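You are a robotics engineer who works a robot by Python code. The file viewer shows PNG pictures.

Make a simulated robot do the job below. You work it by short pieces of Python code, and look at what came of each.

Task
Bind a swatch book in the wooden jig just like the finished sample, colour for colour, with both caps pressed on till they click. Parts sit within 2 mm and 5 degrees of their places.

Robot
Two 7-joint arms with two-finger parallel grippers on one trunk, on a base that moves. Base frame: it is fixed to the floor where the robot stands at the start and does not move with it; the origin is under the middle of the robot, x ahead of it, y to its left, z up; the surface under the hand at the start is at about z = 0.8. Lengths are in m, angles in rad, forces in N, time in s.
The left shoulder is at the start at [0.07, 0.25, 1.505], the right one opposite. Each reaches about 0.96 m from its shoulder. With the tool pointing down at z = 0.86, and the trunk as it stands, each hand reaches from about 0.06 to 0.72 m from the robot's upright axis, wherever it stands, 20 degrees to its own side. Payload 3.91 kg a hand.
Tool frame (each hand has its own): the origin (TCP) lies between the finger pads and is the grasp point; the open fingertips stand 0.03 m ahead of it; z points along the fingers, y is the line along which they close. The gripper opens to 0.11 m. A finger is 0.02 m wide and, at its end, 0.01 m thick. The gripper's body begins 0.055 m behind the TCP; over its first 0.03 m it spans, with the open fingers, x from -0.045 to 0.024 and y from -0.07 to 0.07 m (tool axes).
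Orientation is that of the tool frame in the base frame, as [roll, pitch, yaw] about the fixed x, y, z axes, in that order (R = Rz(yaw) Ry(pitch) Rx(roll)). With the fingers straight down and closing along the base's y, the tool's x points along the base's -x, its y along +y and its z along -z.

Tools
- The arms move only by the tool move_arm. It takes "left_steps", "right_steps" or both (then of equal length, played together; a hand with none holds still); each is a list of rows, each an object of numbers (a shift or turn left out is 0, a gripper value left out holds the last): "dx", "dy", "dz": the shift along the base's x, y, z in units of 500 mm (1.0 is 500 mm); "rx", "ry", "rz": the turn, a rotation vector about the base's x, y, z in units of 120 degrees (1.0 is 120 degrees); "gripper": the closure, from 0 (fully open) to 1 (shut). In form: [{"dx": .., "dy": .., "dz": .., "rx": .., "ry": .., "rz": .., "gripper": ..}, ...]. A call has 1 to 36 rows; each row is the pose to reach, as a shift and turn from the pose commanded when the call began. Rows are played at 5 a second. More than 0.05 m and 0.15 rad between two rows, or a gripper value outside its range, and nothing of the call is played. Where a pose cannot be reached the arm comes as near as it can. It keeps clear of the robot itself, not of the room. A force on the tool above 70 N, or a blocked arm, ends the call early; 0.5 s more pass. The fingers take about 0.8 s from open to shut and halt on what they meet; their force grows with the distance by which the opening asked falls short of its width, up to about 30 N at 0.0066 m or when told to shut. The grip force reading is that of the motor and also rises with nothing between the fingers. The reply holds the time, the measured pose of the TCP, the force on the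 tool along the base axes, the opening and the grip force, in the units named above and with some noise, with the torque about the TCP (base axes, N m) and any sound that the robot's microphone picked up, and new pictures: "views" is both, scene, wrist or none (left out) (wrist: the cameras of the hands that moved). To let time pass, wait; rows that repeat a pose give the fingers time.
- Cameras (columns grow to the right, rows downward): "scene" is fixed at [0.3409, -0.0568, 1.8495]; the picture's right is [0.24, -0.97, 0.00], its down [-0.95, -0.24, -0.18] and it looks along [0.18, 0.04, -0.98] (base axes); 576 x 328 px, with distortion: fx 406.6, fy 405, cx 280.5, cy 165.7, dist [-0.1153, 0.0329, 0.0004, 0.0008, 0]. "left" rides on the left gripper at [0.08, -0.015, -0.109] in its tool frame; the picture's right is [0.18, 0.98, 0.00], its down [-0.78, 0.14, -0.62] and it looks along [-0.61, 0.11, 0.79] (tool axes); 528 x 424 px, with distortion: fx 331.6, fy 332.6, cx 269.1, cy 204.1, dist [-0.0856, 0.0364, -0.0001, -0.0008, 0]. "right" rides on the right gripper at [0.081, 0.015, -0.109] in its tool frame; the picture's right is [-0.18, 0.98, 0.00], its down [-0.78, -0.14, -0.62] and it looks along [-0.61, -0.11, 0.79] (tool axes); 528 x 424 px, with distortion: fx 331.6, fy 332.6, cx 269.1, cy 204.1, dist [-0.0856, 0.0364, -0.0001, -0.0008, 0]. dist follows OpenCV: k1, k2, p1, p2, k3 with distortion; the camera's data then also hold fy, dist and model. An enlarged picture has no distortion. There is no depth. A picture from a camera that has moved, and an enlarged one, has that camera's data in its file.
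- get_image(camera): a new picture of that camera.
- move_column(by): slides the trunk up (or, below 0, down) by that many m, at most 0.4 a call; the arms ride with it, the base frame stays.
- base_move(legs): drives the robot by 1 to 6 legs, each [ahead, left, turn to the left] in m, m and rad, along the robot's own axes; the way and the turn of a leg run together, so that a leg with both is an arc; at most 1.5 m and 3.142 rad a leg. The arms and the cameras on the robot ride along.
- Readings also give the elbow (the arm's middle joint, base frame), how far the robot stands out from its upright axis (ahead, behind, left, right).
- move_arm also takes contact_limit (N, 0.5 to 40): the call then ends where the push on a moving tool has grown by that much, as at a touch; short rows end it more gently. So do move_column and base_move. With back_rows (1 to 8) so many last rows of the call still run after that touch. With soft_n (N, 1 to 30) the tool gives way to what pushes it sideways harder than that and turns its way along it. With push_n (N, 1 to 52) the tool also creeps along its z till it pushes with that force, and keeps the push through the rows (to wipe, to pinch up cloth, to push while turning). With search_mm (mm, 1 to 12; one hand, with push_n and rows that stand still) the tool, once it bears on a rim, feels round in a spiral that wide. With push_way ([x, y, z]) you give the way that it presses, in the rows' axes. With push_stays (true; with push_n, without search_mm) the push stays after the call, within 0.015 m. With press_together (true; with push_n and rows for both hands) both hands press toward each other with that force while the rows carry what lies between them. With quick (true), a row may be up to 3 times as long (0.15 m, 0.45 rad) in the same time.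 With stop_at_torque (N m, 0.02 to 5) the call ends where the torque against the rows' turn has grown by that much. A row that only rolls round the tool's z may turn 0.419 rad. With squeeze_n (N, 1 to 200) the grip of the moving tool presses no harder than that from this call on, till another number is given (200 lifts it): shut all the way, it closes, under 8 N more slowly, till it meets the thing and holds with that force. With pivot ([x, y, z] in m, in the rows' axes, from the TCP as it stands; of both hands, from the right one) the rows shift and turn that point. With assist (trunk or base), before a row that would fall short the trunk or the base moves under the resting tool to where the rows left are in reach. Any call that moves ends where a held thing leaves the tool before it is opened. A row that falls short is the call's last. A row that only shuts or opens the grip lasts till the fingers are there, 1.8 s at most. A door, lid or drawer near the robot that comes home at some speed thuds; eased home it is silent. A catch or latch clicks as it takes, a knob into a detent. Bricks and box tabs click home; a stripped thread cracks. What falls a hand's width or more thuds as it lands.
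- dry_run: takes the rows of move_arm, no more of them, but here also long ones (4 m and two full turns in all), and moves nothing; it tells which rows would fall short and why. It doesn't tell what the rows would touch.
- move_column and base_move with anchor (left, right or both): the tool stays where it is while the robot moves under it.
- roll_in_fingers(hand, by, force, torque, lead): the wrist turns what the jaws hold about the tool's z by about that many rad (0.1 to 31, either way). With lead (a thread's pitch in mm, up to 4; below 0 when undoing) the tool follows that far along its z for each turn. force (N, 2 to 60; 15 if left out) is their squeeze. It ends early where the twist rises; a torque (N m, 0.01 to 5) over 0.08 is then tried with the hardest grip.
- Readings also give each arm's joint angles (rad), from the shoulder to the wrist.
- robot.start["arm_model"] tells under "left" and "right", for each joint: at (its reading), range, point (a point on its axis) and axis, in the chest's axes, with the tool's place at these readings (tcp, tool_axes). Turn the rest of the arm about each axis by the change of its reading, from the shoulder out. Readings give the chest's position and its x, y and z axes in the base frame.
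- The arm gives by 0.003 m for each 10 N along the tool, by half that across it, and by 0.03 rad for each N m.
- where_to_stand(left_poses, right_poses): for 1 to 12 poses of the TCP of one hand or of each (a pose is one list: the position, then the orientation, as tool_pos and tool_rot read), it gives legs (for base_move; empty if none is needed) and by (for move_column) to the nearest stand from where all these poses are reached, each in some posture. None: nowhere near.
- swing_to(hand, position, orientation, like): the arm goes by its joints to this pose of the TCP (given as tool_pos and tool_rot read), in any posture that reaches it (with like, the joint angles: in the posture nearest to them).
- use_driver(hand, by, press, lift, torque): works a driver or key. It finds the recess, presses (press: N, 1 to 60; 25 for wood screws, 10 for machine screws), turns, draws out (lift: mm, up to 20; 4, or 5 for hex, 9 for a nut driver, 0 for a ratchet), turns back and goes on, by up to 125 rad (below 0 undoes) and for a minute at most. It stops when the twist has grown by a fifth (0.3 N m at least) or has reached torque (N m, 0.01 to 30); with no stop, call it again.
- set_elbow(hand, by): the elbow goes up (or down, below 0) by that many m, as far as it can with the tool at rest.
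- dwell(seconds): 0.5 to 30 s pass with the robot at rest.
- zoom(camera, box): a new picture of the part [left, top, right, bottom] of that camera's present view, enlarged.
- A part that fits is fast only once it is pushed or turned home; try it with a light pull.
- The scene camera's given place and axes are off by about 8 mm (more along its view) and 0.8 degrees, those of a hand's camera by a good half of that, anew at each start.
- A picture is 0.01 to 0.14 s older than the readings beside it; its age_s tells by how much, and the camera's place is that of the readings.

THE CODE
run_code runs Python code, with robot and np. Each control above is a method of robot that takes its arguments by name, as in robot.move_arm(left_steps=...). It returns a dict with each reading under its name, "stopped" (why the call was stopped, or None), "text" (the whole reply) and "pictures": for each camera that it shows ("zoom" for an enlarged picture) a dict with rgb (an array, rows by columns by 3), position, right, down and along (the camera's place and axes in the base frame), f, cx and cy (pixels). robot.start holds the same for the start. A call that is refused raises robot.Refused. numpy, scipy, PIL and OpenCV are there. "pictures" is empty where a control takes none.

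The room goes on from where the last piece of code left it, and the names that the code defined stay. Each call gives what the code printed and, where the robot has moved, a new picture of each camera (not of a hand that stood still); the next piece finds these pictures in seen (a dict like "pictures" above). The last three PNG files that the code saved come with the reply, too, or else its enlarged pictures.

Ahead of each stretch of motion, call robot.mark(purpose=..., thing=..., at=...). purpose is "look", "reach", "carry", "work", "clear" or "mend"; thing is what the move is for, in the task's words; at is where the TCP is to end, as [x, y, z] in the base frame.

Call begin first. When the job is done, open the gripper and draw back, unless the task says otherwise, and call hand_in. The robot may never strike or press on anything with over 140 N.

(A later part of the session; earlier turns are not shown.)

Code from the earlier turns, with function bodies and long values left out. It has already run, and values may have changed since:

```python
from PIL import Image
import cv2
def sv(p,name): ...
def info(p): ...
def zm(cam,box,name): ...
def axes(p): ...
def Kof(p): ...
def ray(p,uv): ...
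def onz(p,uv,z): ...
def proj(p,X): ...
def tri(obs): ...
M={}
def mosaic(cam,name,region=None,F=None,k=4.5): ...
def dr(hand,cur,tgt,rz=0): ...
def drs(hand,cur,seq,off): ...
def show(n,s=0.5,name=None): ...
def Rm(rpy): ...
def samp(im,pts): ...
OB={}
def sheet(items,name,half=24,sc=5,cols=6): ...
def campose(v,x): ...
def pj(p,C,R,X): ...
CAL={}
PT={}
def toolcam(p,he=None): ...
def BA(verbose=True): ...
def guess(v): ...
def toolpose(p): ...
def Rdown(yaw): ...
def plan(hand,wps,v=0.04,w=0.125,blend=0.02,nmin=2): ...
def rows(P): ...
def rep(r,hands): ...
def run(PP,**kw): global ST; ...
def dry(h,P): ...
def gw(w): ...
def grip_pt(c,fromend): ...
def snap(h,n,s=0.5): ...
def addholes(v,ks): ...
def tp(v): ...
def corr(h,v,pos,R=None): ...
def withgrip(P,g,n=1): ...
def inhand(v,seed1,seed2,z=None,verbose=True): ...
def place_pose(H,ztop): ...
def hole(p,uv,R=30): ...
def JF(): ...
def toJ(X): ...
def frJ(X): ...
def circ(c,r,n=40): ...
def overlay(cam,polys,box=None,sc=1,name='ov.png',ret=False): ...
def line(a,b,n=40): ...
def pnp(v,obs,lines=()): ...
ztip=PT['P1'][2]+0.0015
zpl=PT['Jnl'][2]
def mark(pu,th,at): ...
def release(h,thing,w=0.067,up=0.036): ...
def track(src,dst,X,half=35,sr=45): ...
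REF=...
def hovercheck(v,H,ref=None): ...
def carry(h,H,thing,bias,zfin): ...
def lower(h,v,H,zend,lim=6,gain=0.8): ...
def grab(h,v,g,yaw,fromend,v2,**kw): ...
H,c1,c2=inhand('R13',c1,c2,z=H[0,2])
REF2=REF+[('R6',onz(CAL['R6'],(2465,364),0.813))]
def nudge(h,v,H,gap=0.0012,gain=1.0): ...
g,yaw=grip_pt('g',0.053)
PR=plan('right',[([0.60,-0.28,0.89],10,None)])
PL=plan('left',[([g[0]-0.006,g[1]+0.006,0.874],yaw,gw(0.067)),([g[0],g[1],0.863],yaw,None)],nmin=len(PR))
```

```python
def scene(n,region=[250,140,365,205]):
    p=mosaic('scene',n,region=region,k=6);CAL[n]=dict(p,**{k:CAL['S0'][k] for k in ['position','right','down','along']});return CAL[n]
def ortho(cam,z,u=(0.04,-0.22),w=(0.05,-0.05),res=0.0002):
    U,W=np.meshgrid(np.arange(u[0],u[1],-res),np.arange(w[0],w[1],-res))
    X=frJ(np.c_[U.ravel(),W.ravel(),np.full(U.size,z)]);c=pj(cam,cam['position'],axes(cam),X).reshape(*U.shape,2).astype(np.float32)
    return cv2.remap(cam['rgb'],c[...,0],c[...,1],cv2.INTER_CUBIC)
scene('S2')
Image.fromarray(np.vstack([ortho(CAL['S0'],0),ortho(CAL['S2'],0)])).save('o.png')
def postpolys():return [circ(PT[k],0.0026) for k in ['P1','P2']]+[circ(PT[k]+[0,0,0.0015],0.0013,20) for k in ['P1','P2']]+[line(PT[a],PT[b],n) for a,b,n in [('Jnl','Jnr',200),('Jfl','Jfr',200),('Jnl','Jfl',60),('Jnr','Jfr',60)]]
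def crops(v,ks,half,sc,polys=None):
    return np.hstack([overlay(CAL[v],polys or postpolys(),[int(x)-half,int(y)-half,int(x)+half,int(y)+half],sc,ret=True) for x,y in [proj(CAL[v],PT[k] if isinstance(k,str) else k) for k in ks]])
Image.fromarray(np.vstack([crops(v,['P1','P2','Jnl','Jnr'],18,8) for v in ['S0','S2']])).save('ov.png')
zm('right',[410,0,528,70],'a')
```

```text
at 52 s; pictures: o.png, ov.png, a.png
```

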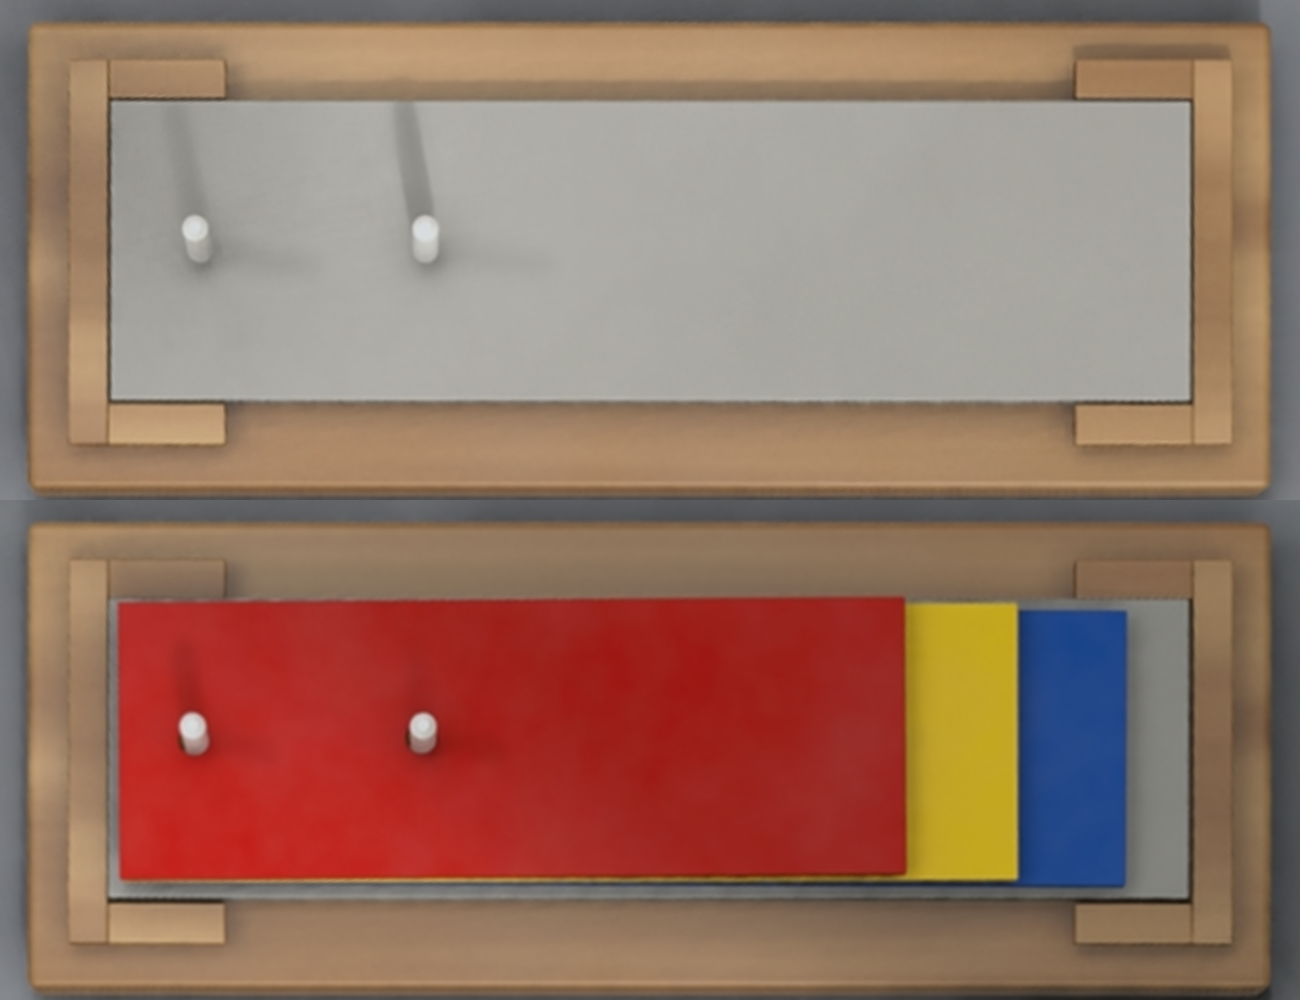

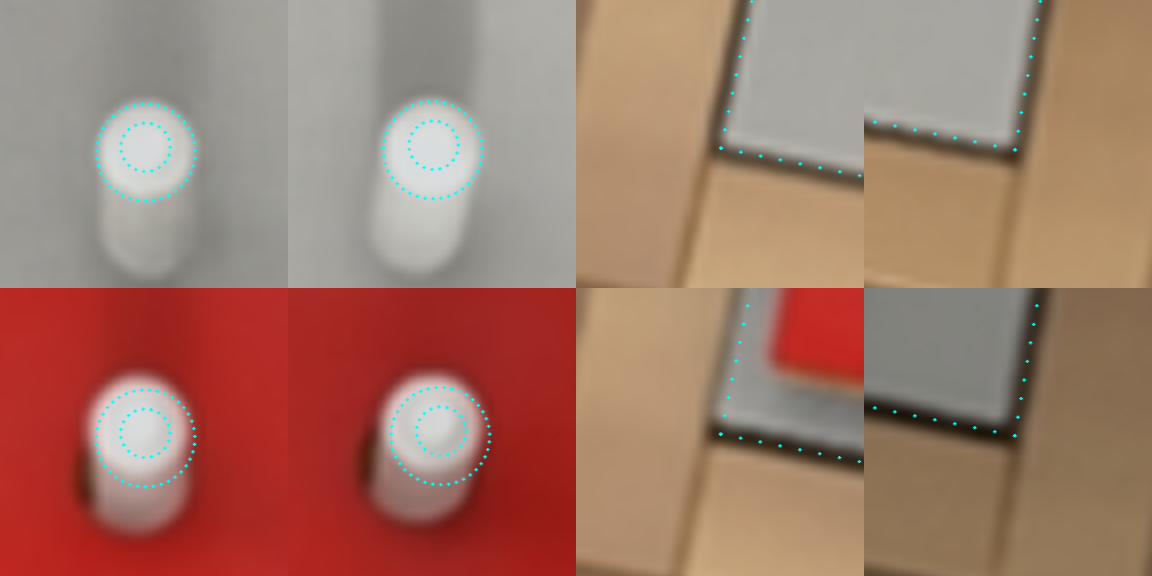

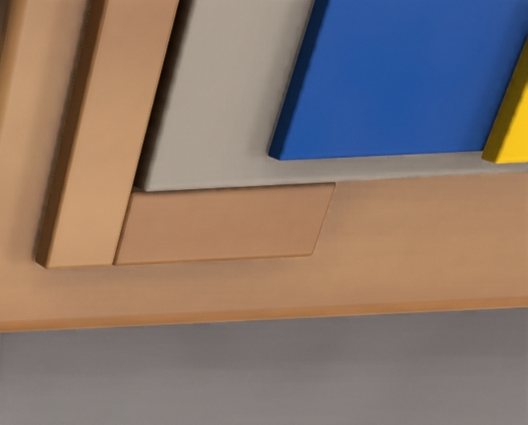

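```python
PN={k:frJ(toJ(PT[k])+[0.0005,0.0005,0]) for k in ['P1','P2']}
def place_pose(H,ztop):
    d=PN['P1']-PN['P2'];h=Rdown(0)@(H[0]-H[1])
    yaw=np.degrees(np.arctan2(d[1],d[0])-np.arctan2(h[1],h[0]))
    m=(PN['P1']+PN['P2'])/2;m[2]=ztop
    return m-Rdown(yaw)@H.mean(0),yaw
g,yaw=grip_pt('g',0.053)
e=onz(CAL['L3'],[(1463,863),(1042,795)],g[2]-0.0025);print('rail inner edge',e,'tcp',g)
assert e[:,0].mean()-g[0]>0.0125
H,c1,c2=grab('left','L3',g,yaw,0.053,'L4',squeeze_n=20)
```

```text
rail inner edge [[0.7215 0.2473 0.8105]
 [0.7239 0.1909 0.8105]] tcp [0.7086 0.2184 0.813 ]
t 54.4 stopped: None ["left joints allow a turn about the tool's z of: [3.665, -2.793]"]
  left [0.7075, 0.2162, 0.8395] [3.138, 0.003, -3.104] F [-1.2, -0.2, -0.3] T [0.0, 0.0, 0.05] w 0.0546 17.1 elbow [0.3853, 0.4016, 1.0777] q [0.906, 0.12, -0.941, 0.873, 0.745, -1.484, 0.607]
  cmd [array([0.7103, 0.2178, 0.8382])] chest z 1.3145
holes px [1218.  1104.6] [1296.9  790.8] (40.4, 73.0, 3.52, 38) (57.0, 60.6, 0.58, 24) z from pitch 0.0185 
 [[-0.0334 -0.0016  0.0185]
 [ 0.0115 -0.0008  0.0185]]
at 54 s; pictures: scene, left, L4s.png
```

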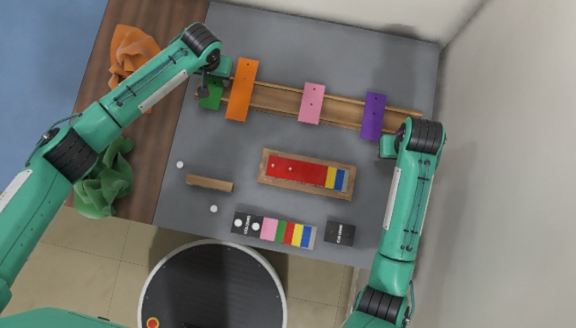

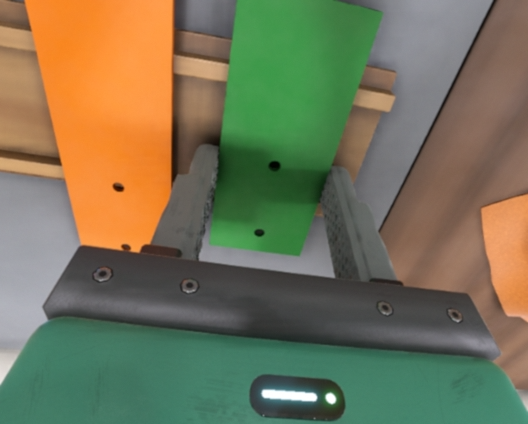

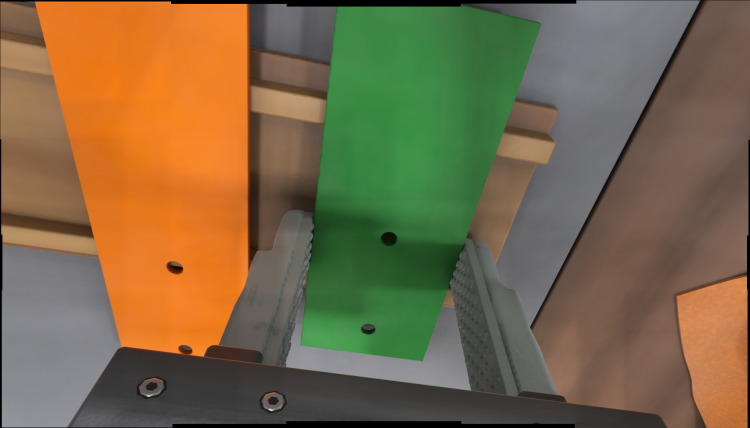

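```python
def hole2(cam,X,r=0.0029,sr=30):
    """slide the projected rim over the gradient picture"""
    E=proj(cam,circ(X,r,65)[:-1]);c=proj(cam,X);T=np.roll(E,-1,0)-np.roll(E,1,0);N=np.c_[T[:,1],-T[:,0]];N/=np.linalg.norm(N,axis=1)[:,None]
    if ((E-c)*N).sum()<0:N=-N
    o=np.maximum(0,(c-130).astype(int));im=cv2.GaussianBlur(cam['rgb'][o[1]:o[1]+260,o[0]:o[0]+260].astype(np.float32),(0,0),0.8)
    def score(D,s=1):
        P=(c+(E-c)*s-o)[None]+D[:,None,:];a=samp(im,P+2*N);b=samp(im,P-2*N);a2=samp(im,P+7*N)
        n=np.linalg.norm(a2,axis=2)+20
        return np.mean(np.sqrt(np.linalg.norm(a-b,axis=2)/n)-np.linalg.norm(a-a2,axis=2)/n,axis=1)
    D=np.mgrid[-sr:sr+1,-sr:sr+1].reshape(2,-1).T.astype(float);d=D[score(D).argmax()]
    D=d+np.mgrid[-12:13,-12:13].reshape(2,-1).T*0.2
    best=max(((score(D,s).max(),s) for s in np.arange(0.92,1.09,0.01)));d=D[score(D,best[1]).argmax()]
    return c+d,(round(float(best[0]),2),round(float(best[1]),2))
def inhand(v,s1,s2,z=None):
    tc=toolcam(M[v]);c1,q1=hole2(tc,onz(tc,s1,0.026));c2,q2=hole2(tc,onz(tc,s2,0.026))
    H=onz(tc,[c1,c2],0.026);k=0.045/np.linalg.norm(H[0]-H[1]);zz=tc['position'][2]+k*(0.026-tc['position'][2])
    H=onz(tc,[c1,c2],zz if z is None else z)
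    print('holes px',c1.round(1),c2.round(1),q1,q2,'z from pitch',round(zz,4),H.round(4).tolist())
    Image.fromarray(np.hstack([overlay(tc,[circ(X,0.0029) for X in H],[int(x)-50,int(y)-50,int(x)+50,int(y)+50],3,ret=True) for x,y in [c1,c2]])).save('ih.png')
    return H,c1,c2
H,c1,c2=inhand('L4',(1227,1095),(1297,796))
```

```text
holes px [1226.8 1096.8] [1296.2  796.6] (0.6, 1.07) (0.62, 1.04) z from pitch 0.0254 [[-0.0383, 0.0001, 0.0254], [0.0067, 0.0002, 0.0254]]
at 54 s; pictures: ih.png
```

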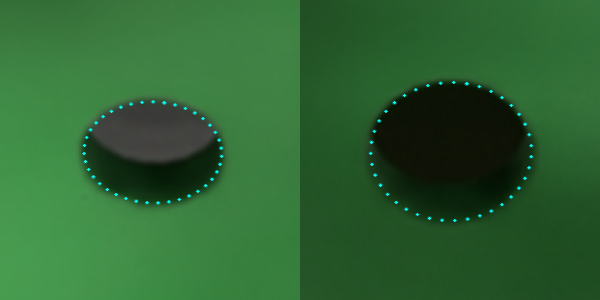

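```python
carry('left',H,'green strip',(0,0,0.8),0.856)
snap('left','L5',0.5);H,c1,c2=inhand('L5',c1,c2,z=H[0,2])
```

```text
16 every row is in reach
t 58.0 stopped: None ["left joints allow a turn about the tool's z of: [5.934, -0.175]"]
  left [0.5137, -0.0323, 0.871] [3.141, 0.007, -1.523] F [0.1, 0.4, -0.8] T [-0.02, -0.04, -0.01] w 0.0548 17.4 elbow [0.3061, 0.2706, 1.0089] q [0.634, -0.213, -0.955, 1.239, 0.396, -1.772, 2.615]
  cmd [array([ 0.5161, -0.0318,  0.8708])] chest z 1.3147
holes px [1226.6 1085.4] [1295.2  797. ] (0.76, 0.92) (0.58, 1.07) z from pitch 0.0318 [[-0.0363, -0.0003, 0.0254], [0.0067, 0.0001, 0.0254]]
at 58 s; pictures: scene, left, L5s.png, ih.png
```

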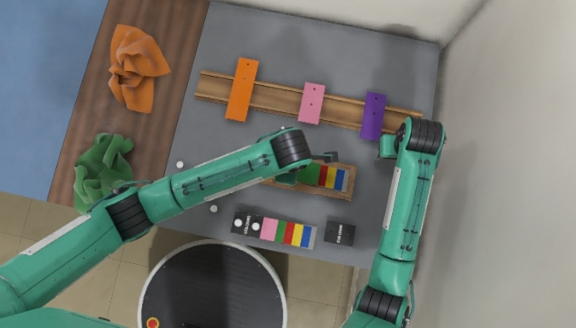

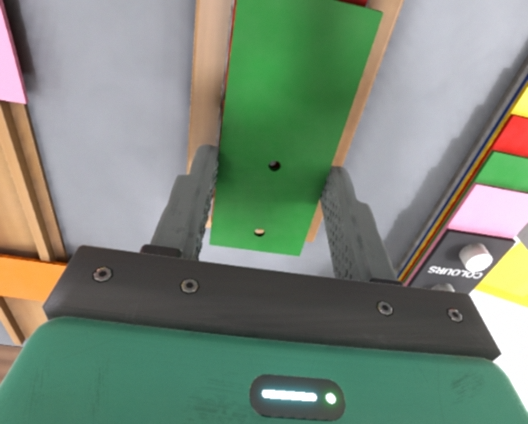

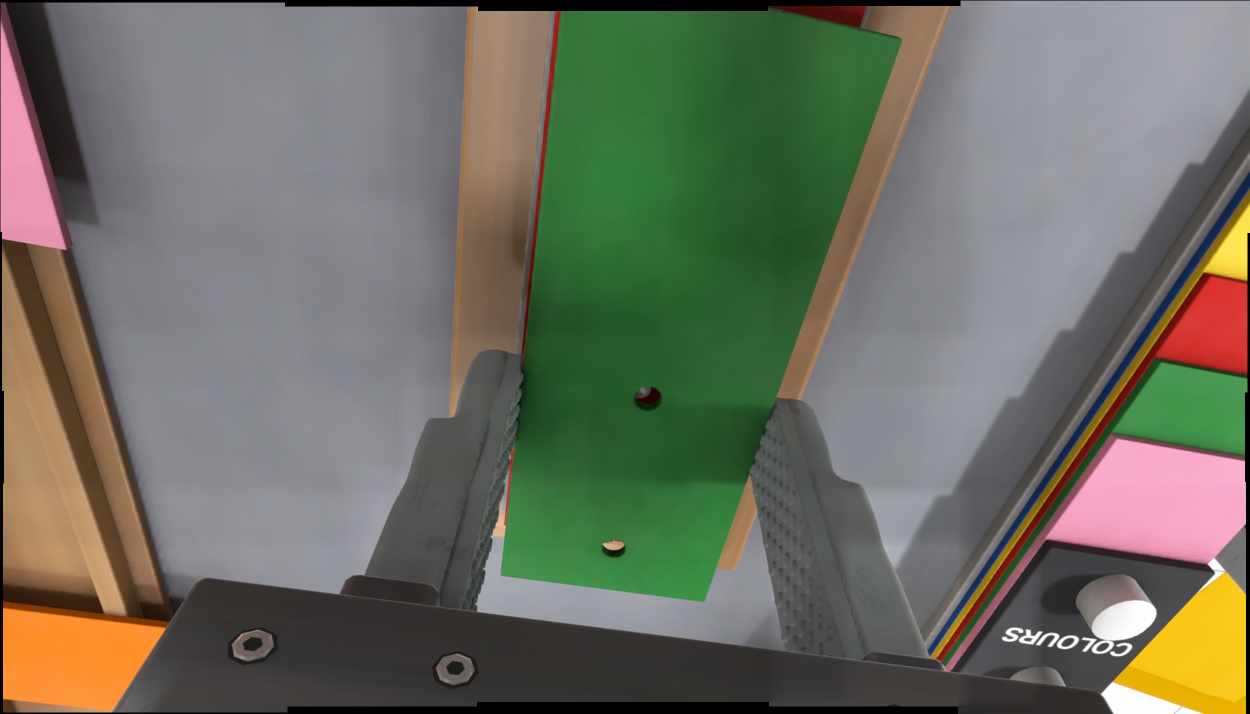

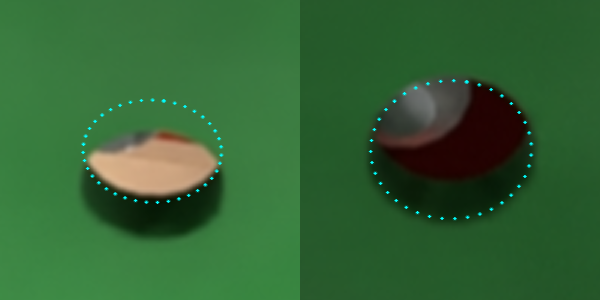

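```python
H,c1,c2=inhand('L4',(1227,1095),(1297,796))
def toN(X):o,B=JF();return (np.array(X)-[PN['P1'][0],PN['P1'][1],o[2]])@B.T
def postpolys():return [circ(PN[k],0.0026) for k in ['P1','P2']]+[circ(PN[k]+[0,0,0.0015],0.0013,20) for k in ['P1','P2']]
def hovercheck(v,H,ref,extra=(),th=0.7):
    obs=list(extra)
    for s,X in ref:
        u,d,c=track(s,v,X,half=26);print('  trk',d.round(1),round(c,2))
        if c>th:obs.append((X,u))
    p,R=pnp(v,obs);print('holes from post 1, mm',(toN(p+H@R.T)*1000).round(2).tolist(),'actual-cmd',((p-M[v]['cmd'][0])*1000).round(1))
    Image.fromarray(crops(v,[PN['P2'],PN['P1']],60,3)).save('ov.png')
hovercheck('L5',H,[('R14',X) for _,X in REF2 if X[2]>0.812])
sheet([('L5','pnl',(122,497)),('L5','base',(1468,1138)),('L5','s',(2094,1088)),('L5','s',(2230,877)),('R6','s',(2386,692)),('R13','s',(2322,805)),('R13','s',(2400,512)),('S0','s',(707,1089)),('S0','s',(793,1107))],'sh.png',half=30,sc=4,cols=5)
```

```text
holes px [1226.8 1096.8] [1296.2  796.6] (0.6, 1.07) (0.62, 1.04) z from pitch 0.0254 [[-0.0383, 0.0001, 0.0254], [0.0067, 0.0002, 0.0254]]
  trk [6.7 7. ] 0.61
  trk [-1.   7.9] 0.66
  trk [2.6 6.4] 0.96
  trk [2.5 6.4] 0.96
  trk [-3.1  9.7] 0.48
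pnp res [-0.1 -0.1  0.1 -0.1] shift [ 0.4 -0.5 -0.8  0.1 -0.  -0.1] sd [0.62 0.59 0.6 ]
L5 tool [ 0.514  -0.0326  0.8706] rpy deg [-0.03 -0.35 92.75]
holes from post 1, mm [[-0.61, -2.29, 29.02], [-45.61, -2.18, 28.74]] actual-cmd [-2.2 -0.8 -0.3]
at 58 s; pictures: ih.png, ov.png, sh.png
```

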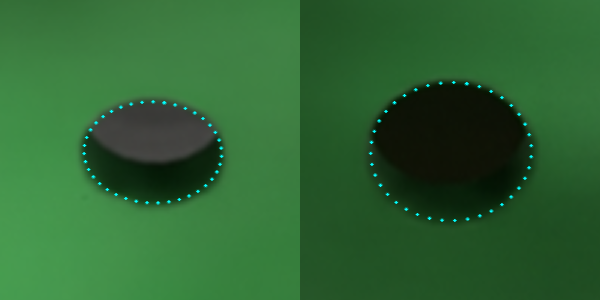

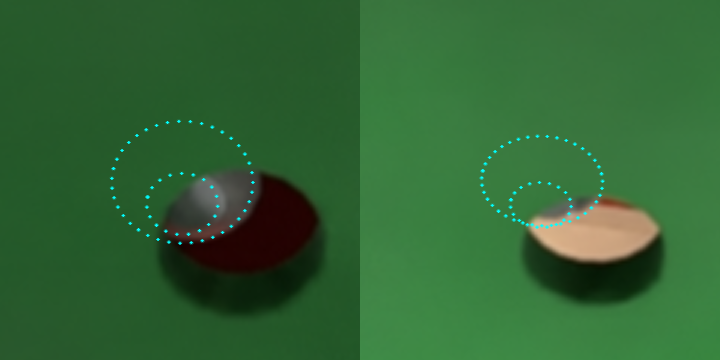

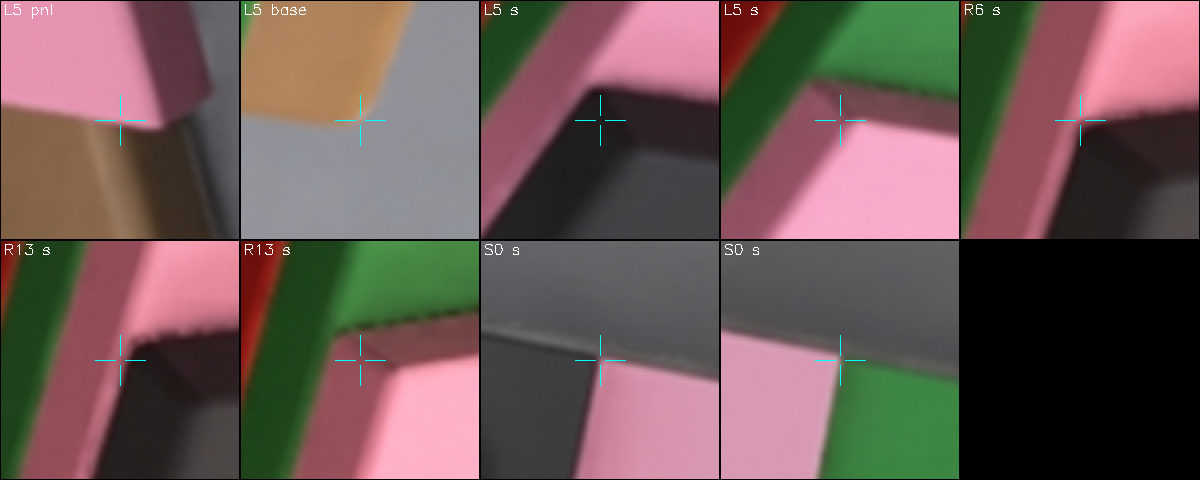

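```python
P2obs=proj(CAL['L5'],PN['P2'])+[3,-0.5]
Spk=tri([(CAL['R13'],(2408.7,513.8)),(CAL['S0'],(792.8,1106))]);print(Spk);Spk=Spk[0]
hovercheck('L5',H,[],[(PN['P2'],P2obs),('pnl',(132.5,499)),(Spk,(2233.7,877.2))])
REFL=[('L5',PT['pnl']),('L5',Spk)]+[('L5',onz(CAL['L5'],uv,z)) for uv,z in [((2100,1092),Spk[2]+0.002),((2020,1268),Spk[2]+0.0025),((1468,1138),0.811),((2315,722),Spk[2]-0.003)]]
nudge('left','L5',H,0.0008,1.0)
snap('left','L6',0);hovercheck('L6',H,REFL)
```

```text
(array([ 0.3837, -0.04  ,  0.8175]), array([0.0002, 0.0002]))
pnp res [-0.7 -0.1  0.1  1.   0.7 -1.2] shift [ 0.8 -0.8 -0.   0.1  0.5 -1.2] sd [0.16 0.14 0.13]
L5 tool [ 0.5143 -0.0329  0.8714] rpy deg [-0.05 -0.36 92.82]
holes from post 1, mm [[-0.96, -2.01, 29.83], [-45.96, -1.85, 29.55]] actual-cmd [-1.8 -1.2  0.5]
t 58.7 stopped: None ["left joints allow a turn about the tool's z of: [5.934, -0.175]"]
  left [0.5152, -0.0309, 0.8716] [3.14, -0.001, -1.523] F [0.5, 0.7, -0.5] T [-0.03, -0.01, 0.03] w 0.0548 16.8 elbow [0.3037, 0.2727, 1.0106] q [0.632, -0.209, -0.948, 1.241, 0.398, -1.766, 2.608]
  cmd [array([ 0.518 , -0.0306,  0.8704])] chest z 1.3148
  trk [11.8  4.2] 0.97
  trk [5.9 3.9] 0.98
  trk [5.5 3. ] 0.98
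  trk [5.1 2.2] 0.99
  trk [6.1 2.1] 0.99
  trk [5.9 4.7] 0.98
pnp res [-0.   0.2 -0.1 -0.2 -0.1 -0.1 -0.1  0.2 -0.1  0.3  0.1 -0.4] shift [ 1.1 -0.3  0.1 -0.  -0.  -0.3] sd [0.19 0.14 0.11]
L6 tool [ 0.5162 -0.0312  0.8712] rpy deg [-0.    0.13 92.77]
holes from post 1, mm [[0.48, -0.03, 29.31], [-44.52, 0.09, 29.41]] actual-cmd [-1.8 -0.6  0.8]
at 59 s; pictures: scene, ov.png
```

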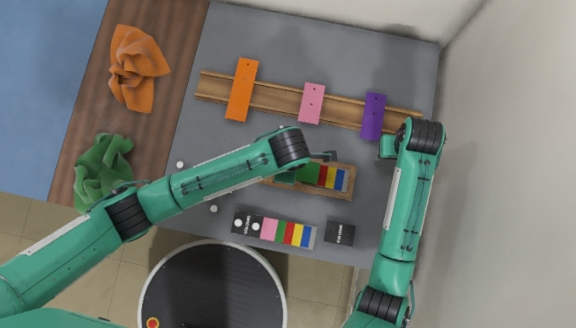

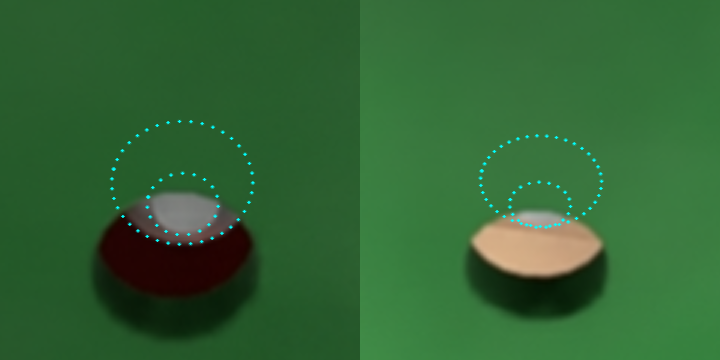

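```python
r=lower('left','L6',H,zpl+0.0075+0.0318)
snap('left','L7',0.4)
```

```text
t 60.3 stopped: None ["left joints allow a turn about the tool's z of: [5.934, -0.175]"]
  left [0.5158, -0.0318, 0.8577] [3.141, 0.0, -1.532] F [-0.2, -3.1, 1.1] T [-0.06, 0.02, 0.04] w 0.0548 17.2 elbow [0.2997, 0.2732, 1.0077] q [0.623, -0.211, -0.953, 1.21, 0.393, -1.733, 2.592]
  cmd [array([ 0.5179, -0.0311,  0.8549])] chest z 1.3139
at 60 s; pictures: scene, left, L7s.png
```

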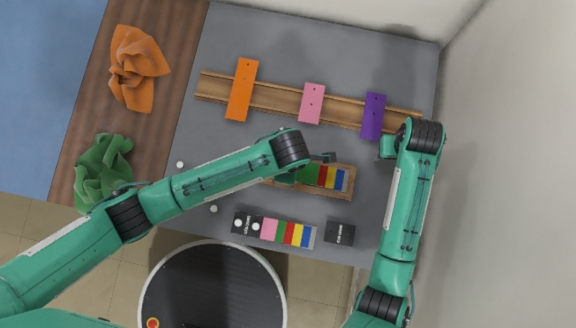

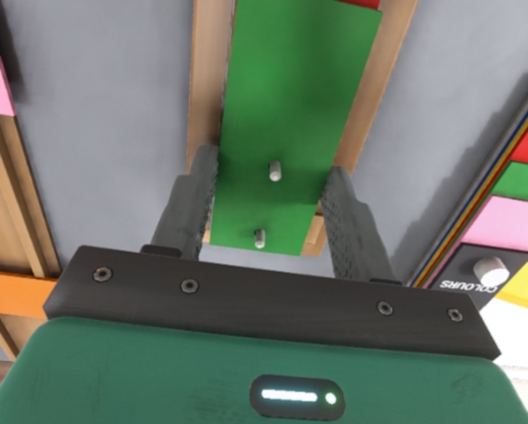

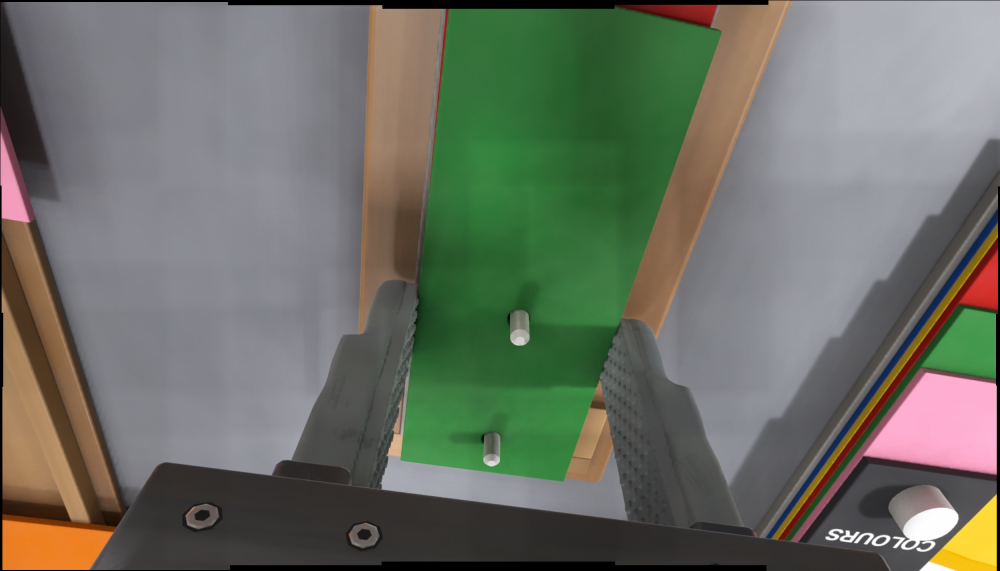

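```python
print('sign top corner',tri([(CAL['R5'],(2467,1222)),(CAL['S0'],(521,884))]),'bottom',tri([(CAL['R5'],(2322,1047)),(CAL['S0'],(530,900))]))
zsg=tri([(CAL['R5'],(2467,1222)),(CAL['S0'],(521,884))])[0][2]
print(onz(CAL['S0'],[(243,829),(521,884),(511,934),(232,879)],zsg))
print('sample cap top',tri([(CAL['L5'],(2242,1224)),(CAL['S0'],(657,1145.5))]))
print('caps',onz(CAL['S0'],[(198,771.5),(404,1038)],0.813))
for k,uv in [('k1',(1111,1178)),('k2',(1216,1199))]:print(hole(M['S0'],uv,R=12))
for z in [0.81,0.815,0.82]:
    X=onz(CAL['S0'],[(1087,1108),(1262,1142),(1241,1273),(1065,1237),(1111.5,1178.5),(1216.5,1199.5)],z);print(z,X.tolist()[4:],np.linalg.norm(X[4]-X[5]),np.linalg.norm(X[0]-X[1]),np.linalg.norm(X[1]-X[2]))
```

```text
sign top corner (array([0.4391, 0.086 , 0.848 ]), array([0.0075, 0.0075])) bottom (array([0.4381, 0.0862, 0.8105]), array([0.0066, 0.0066]))
[[0.4392 0.2097 0.848 ]
 [0.4445 0.0914 0.848 ]
 [0.4233 0.0901 0.848 ]
 [0.4179 0.2083 0.848 ]]
sample cap top (array([0.3539, 0.0107, 0.8295]), array([0.0004, 0.0004]))
caps [[0.4623 0.2445 0.813 ]
 [0.3726 0.1275 0.813 ]]
(array([1111.3523, 1179.2276]), (15.1, 15.3, 0.21, 43))
(array([1216.4523, 1200.2122]), (13.3, 14.8, 0.25, 39))
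0.81 [[0.38672308941639455, -0.17793430228405677, 0.81], [0.38872978635376076, -0.22296851796081765, 0.81]] 0.04507890209642922 0.07541118362083336 0.05551834966220715
0.815 [[0.3864886730020073, -0.17730505599872962, 0.815], [0.38848576137981305, -0.2221236367504884, 0.815]] 0.044863053201835146 0.0750500962857921 0.055252514119481615
0.82 [[0.3862542565876201, -0.17667580971340247, 0.8199999999999998], [0.3882417364058653, -0.2212787555401592, 0.8199999999999998]] 0.04464720430724109 0.07468900895075077 0.05498667857675614
at 60 s; pictures: none, as the robot has not moved
```

```python
sg=tri([(CAL['R5'],(2467,1222)),(CAL['S0'],(511,934))]);print('sign top',sg);assert sg[0][2]<0.86
release('left','green strip',up=0.036)
capA,capB=onz(CAL['S0'],[(198,771.5),(404,1038)],0.811)
g,yaw=grip_pt('p',0.045);print(g,yaw)
PL=plan('left',[([0.505,0.04,0.905],70,gw(0.05)),([capA[0],capA[1],0.905],2.5,gw(0.036))])
PR=plan('right',[([0.70,-0.20,0.888],6,None),([g[0]-0.002,g[1]-0.012,0.88],yaw,None),([g[0],g[1],0.864],yaw,None)],nmin=len(PL))
PR=np.vstack([[[0,0,0,0,0,0,PR[0,6]]]*3,PR]);PL=np.vstack([PL]+[PL[-1]]*(len(PR)-len(PL)))
t=robot.dry_run(left_steps=rows(PL),right_steps=rows(PR))['text'];print(len(PL),t);assert t.startswith('every')
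mark('reach','pink strip',g+[0,0,0.026])
run({'right':PR,'left':PL});snap('right','R15',0.4);snap('left','L8',0.4)
for k in ['p1','p2']:print(hole2(guess('R15'),PT[k]))
addholes('R15',['p1','p2'])
scene('S3');sv(M['S3'],'S3.png')
```

```text
sign top (array([0.4245, 0.0918, 0.8376]), array([0.0004, 0.0004]))
t 61.8 stopped: None ["left joints allow a turn about the tool's z of: [5.934, -0.175]"]
  left [0.5151, -0.0319, 0.8937] [3.139, 0.0, -1.532] F [-0.3, -0.1, 0.1] T [-0.01, 0.0, 0.01] w 0.0673 0.1 elbow [0.3044, 0.2713, 1.0136] q [0.642, -0.218, -0.929, 1.274, 0.398, -1.817, 2.601]
  cmd [array([ 0.5179, -0.0311,  0.8909])] chest z 1.3139
[ 0.7201 -0.0518  0.813 ] 2.3612476860382445
18 every row is in reach
t 66.5 stopped: None ["left joints allow a turn about the tool's z of: [4.538, -2.094]", "right joints allow a turn about the tool's z of: [3.142, -3.491]"]
  right [0.7207, -0.0495, 0.8642] [-3.141, -0.003, -3.097] F [0.0, 0.6, 0.3] T [-0.01, -0.02, 0.03] w 0.0666 0.0 elbow [0.3562, -0.1336, 1.0399] q [0.766, 0.03, -0.318, 0.937, 0.239, -1.67, 0.194]
  left [0.4603, 0.2447, 0.9078] [3.141, 0.002, -3.098] F [-0.3, 0.3, -0.2] T [0.03, 0.06, 0.02] w 0.0377 0.0 elbow [0.2895, 0.5739, 1.0489] q [0.677, 0.569, -1.1, 1.955, 0.857, -1.733, 1.187]
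  cmd [array([ 0.7201, -0.0518,  0.864 ]), array([0.4625, 0.245 , 0.905 ])] chest z 1.3157
(array([1279.3908,  863.6396]), (0.68, 1.06))
(array([1206.1724,  523.519 ]), (0.67, 1.05))
R15 p1 [-12.1  -3.9] (39.1, 47.4, 0.19, 47)
R15 p2 [-14.4  -4.5] (52.9, 56.0, 0.17, 47)
at 67 s; pictures: scene, right, left, R15s.png, L8s.png, S3.png
```

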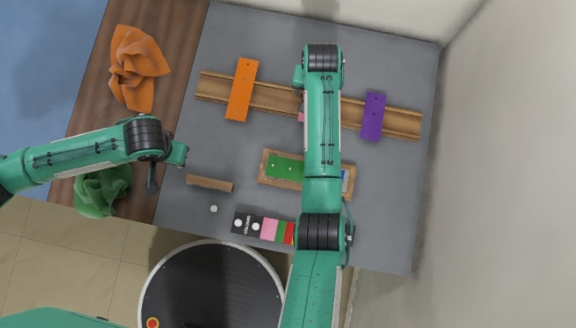

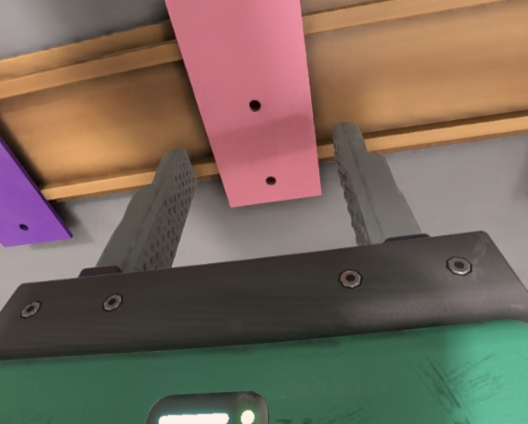

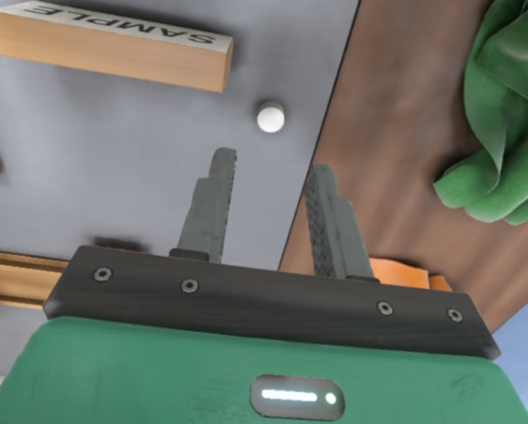

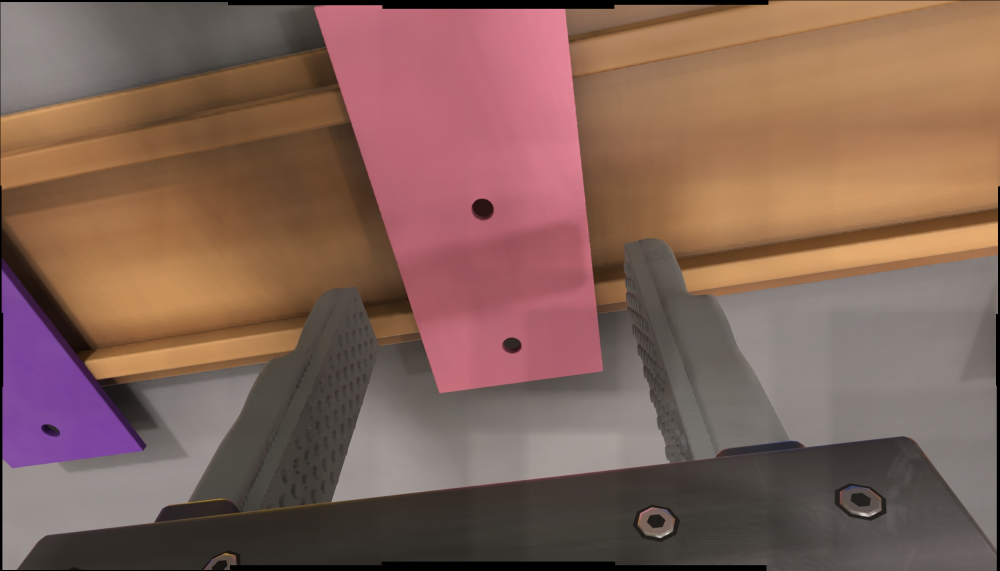

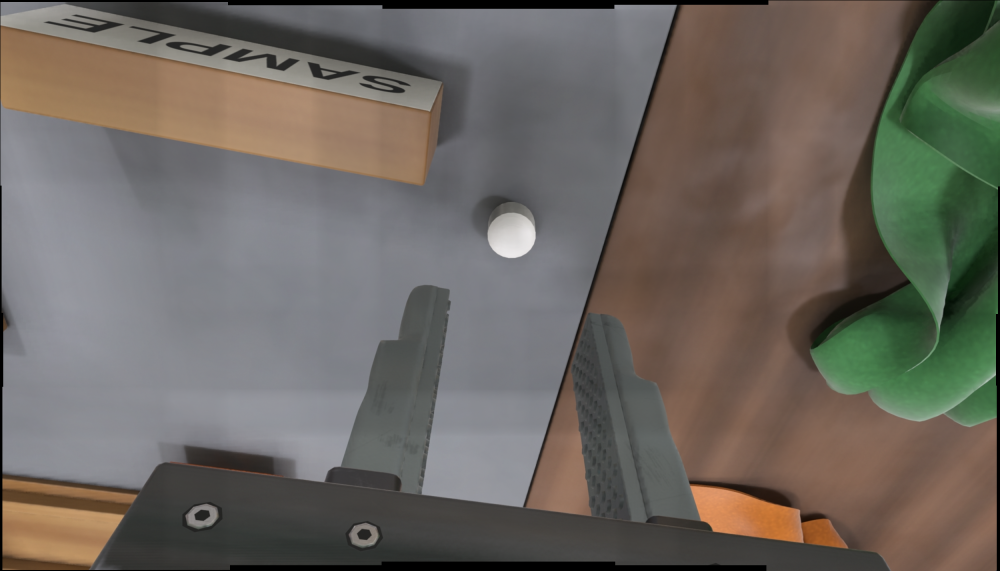

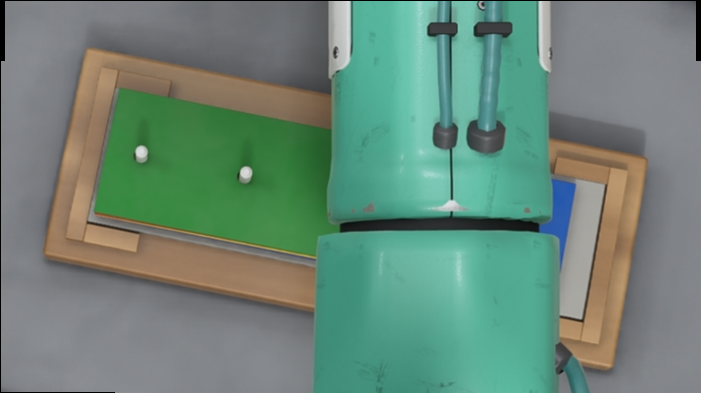

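```python
addholes('R15',['v1']);pnp('R15',list(OB['R15'].items()))
e=onz(CAL['R15'],[(1485,703),(1028,783)],g[2]-0.0025);print('rail inner edge',e,'tcp',g)
assert e[:,0].mean()-g[0]>0.0125
H,c1,c2=grab('right','R15',g,yaw,0.045,'R16')
Image.fromarray(np.vstack([crops(v,[PN['P1'],PN['P2']],18,8) for v in ['S2','S3']])).save('ov.png')
```

```text
R15 v1 [-13.8  -4.2] (25.6, 49.8, 0.21, 48)
pnp res [-0.2  0.2  0.  -0.7  0.5  0.8] shift [ 0.8  1.4 -0.  -0.1  0.4 -0.5] sd [0.16 0.14 0.23]
R15 tool [ 0.721  -0.0509  0.8642] rpy deg [-0.17  0.27  2.43]
rail inner edge [[ 0.7321 -0.0236  0.8105]
 [ 0.7359 -0.08    0.8105]] tcp [ 0.7201 -0.0518  0.813 ]
t 68.6 stopped: None ["right joints allow a turn about the tool's z of: [3.142, -3.491]"]
  right [0.7191, -0.0515, 0.841] [3.141, 0.003, -3.099] F [0.9, 0.1, 0.3] T [0.01, -0.01, 0.01] w 0.0542 16.9 elbow [0.3545, -0.1305, 1.0375] q [0.754, 0.028, -0.319, 0.892, 0.236, -1.607, 0.185]
  cmd [array([ 0.7192, -0.0528,  0.8388])] chest z 1.3157
holes px [1283.4  989.8] [1202.6  629.5] (0.64, 1.05) (0.63, 1.05) z from pitch 0.0268 [[-0.03, -0.0003, 0.0268], [0.015, -0.0001, 0.0268]]
at 69 s; pictures: scene, right, R16s.png, ih.png, ov.png
```

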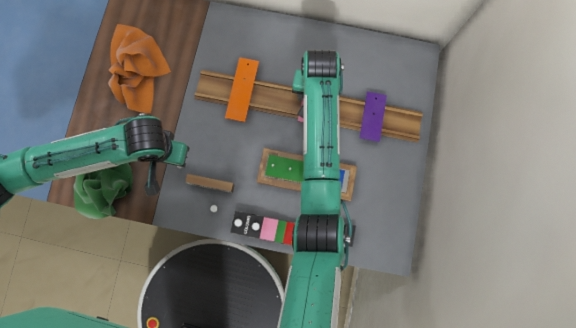

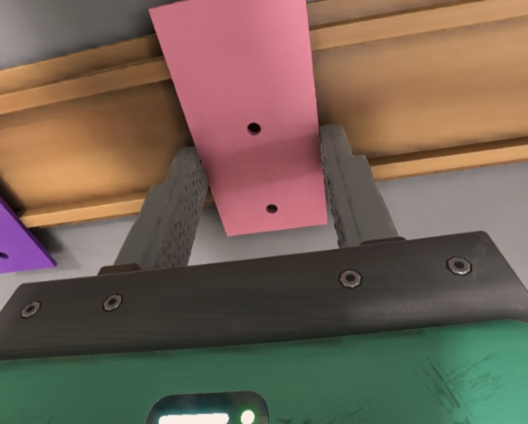

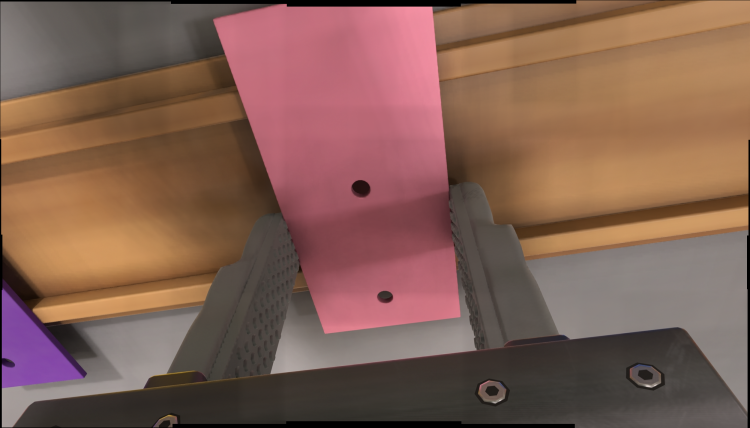

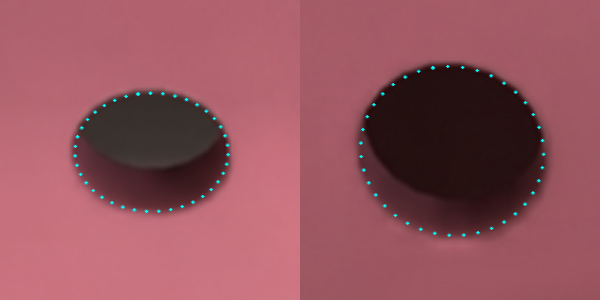

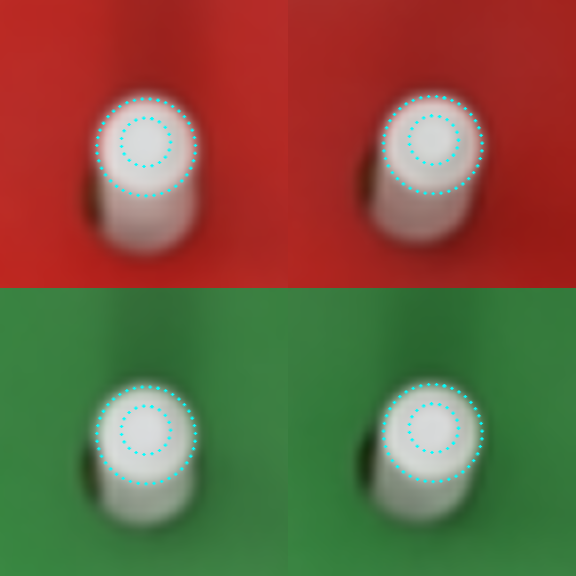

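```python
REFR=[('R6',onz(CAL['R6'],uv,z)) for uv,z in [((2394,698),0.8185),((2385,955),0.820),((2175,1072),0.803),((1018,1050),0.811),((2440,950),0.820)]]
carry('right',H,'pink strip',(1.0,0.9,1.5),0.858)
snap('right','R17',0.4);hovercheck('R17',H,REFR)
```

```text
16 every row is in reach
t 72.2 stopped: None ["right joints allow a turn about the tool's z of: [2.443, -2.443]"]
  right [0.5136, -0.0245, 0.872] [3.141, -0.002, -1.525] F [1.5, -0.3, 3.1] T [-0.01, -0.07, -0.02] w 0.0542 17.4 elbow [0.2397, -0.2618, 0.9828] q [0.433, 0.368, -0.689, 1.763, 0.569, -1.848, -0.871]
  cmd [array([ 0.5145, -0.0245,  0.8716])] chest z 1.3145
  trk [ 8.2 -0.2] 0.98
  trk [7.  0.2] 0.98
  trk [5.6 0.2] 0.92
  trk [ 3.7 -2. ] 0.92
  trk [7.4 0.4] 0.97
pnp res [-0.  -0.4  0.  -0.2 -0.  -0.1  0.2  1.3 -0.2 -0.4] shift [ 0.7  0.2 -0.2 -0.1 -0.1 -0.8] sd [0.2  0.17 0.17]
R17 tool [ 0.5136 -0.0241  0.8716] rpy deg [ 0.13  0.17 92.59]
holes from post 1, mm [[-0.56, -1.91, 28.32], [-45.56, -1.99, 28.46]] actual-cmd [-0.9  0.4  0. ]
at 72 s; pictures: scene, right, R17s.png, ov.png
```

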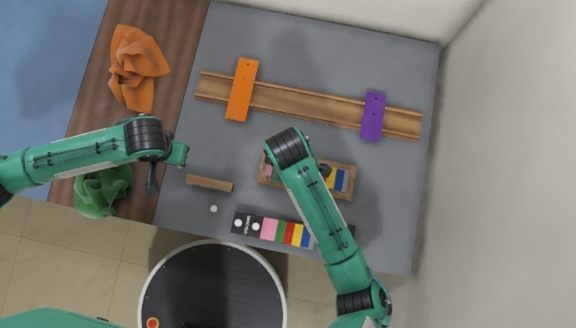

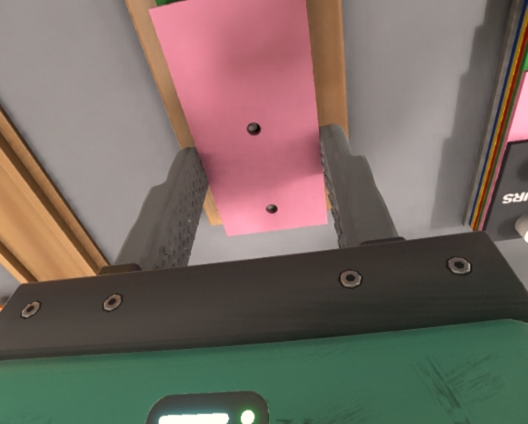

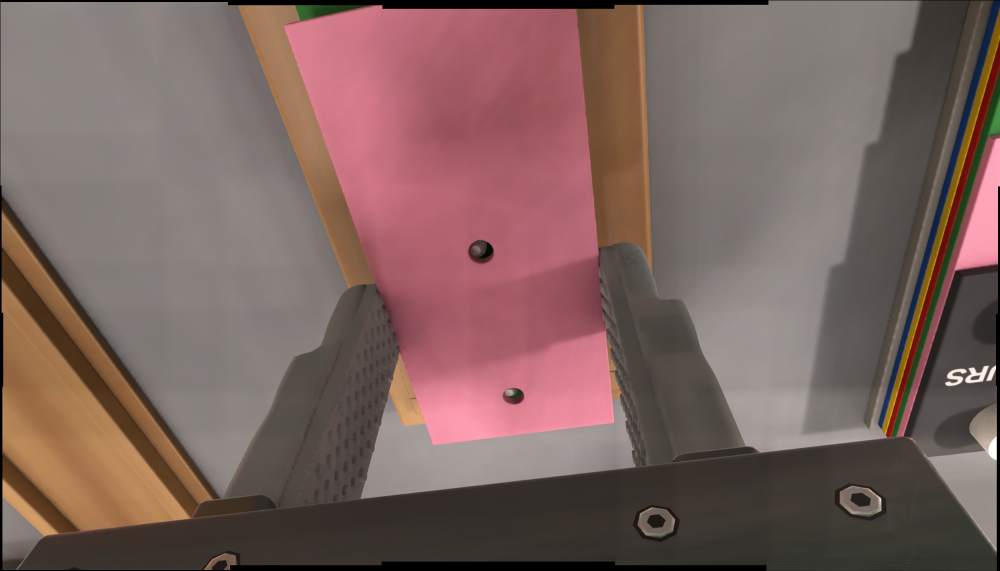

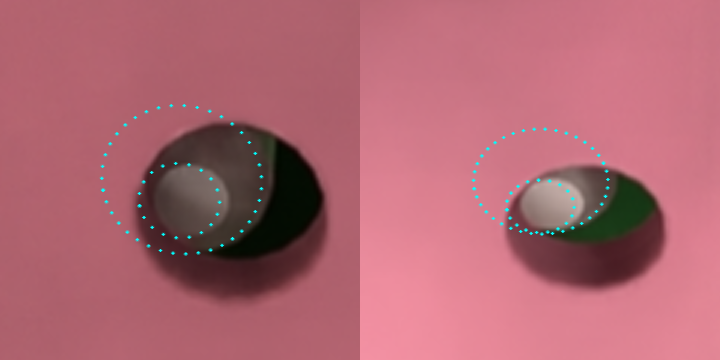

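```python
r=lower('right','R17',H,zpl+0.010+0.0310,gain=0.85)
```

```text
t 74.2 stopped: stopped in row 6 (right hand): the force on the tool changed by as much as was asked; the commanded pose now lies on the row's line, as far along as the tool got ["right joints allow a turn about the tool's z of: [2.618, -2.443]", "stopped in row 6 (right hand): the force on the tool changed by as much as was asked; the commanded pose now lies on the row's line, as far along as the tool got"]
  right [0.5164, -0.024, 0.8605] [3.141, 0.007, -1.519] F [-2.9, -0.4, 1.2] T [-0.02, 0.05, -0.07] w 0.0542 17.2 elbow [0.2355, -0.2595, 0.976] q [0.428, 0.368, -0.695, 1.735, 0.567, -1.813, -0.89]
  cmd [array([ 0.5164, -0.024 ,  0.8605])] chest z 1.3143
at 74 s; pictures: scene, right
```

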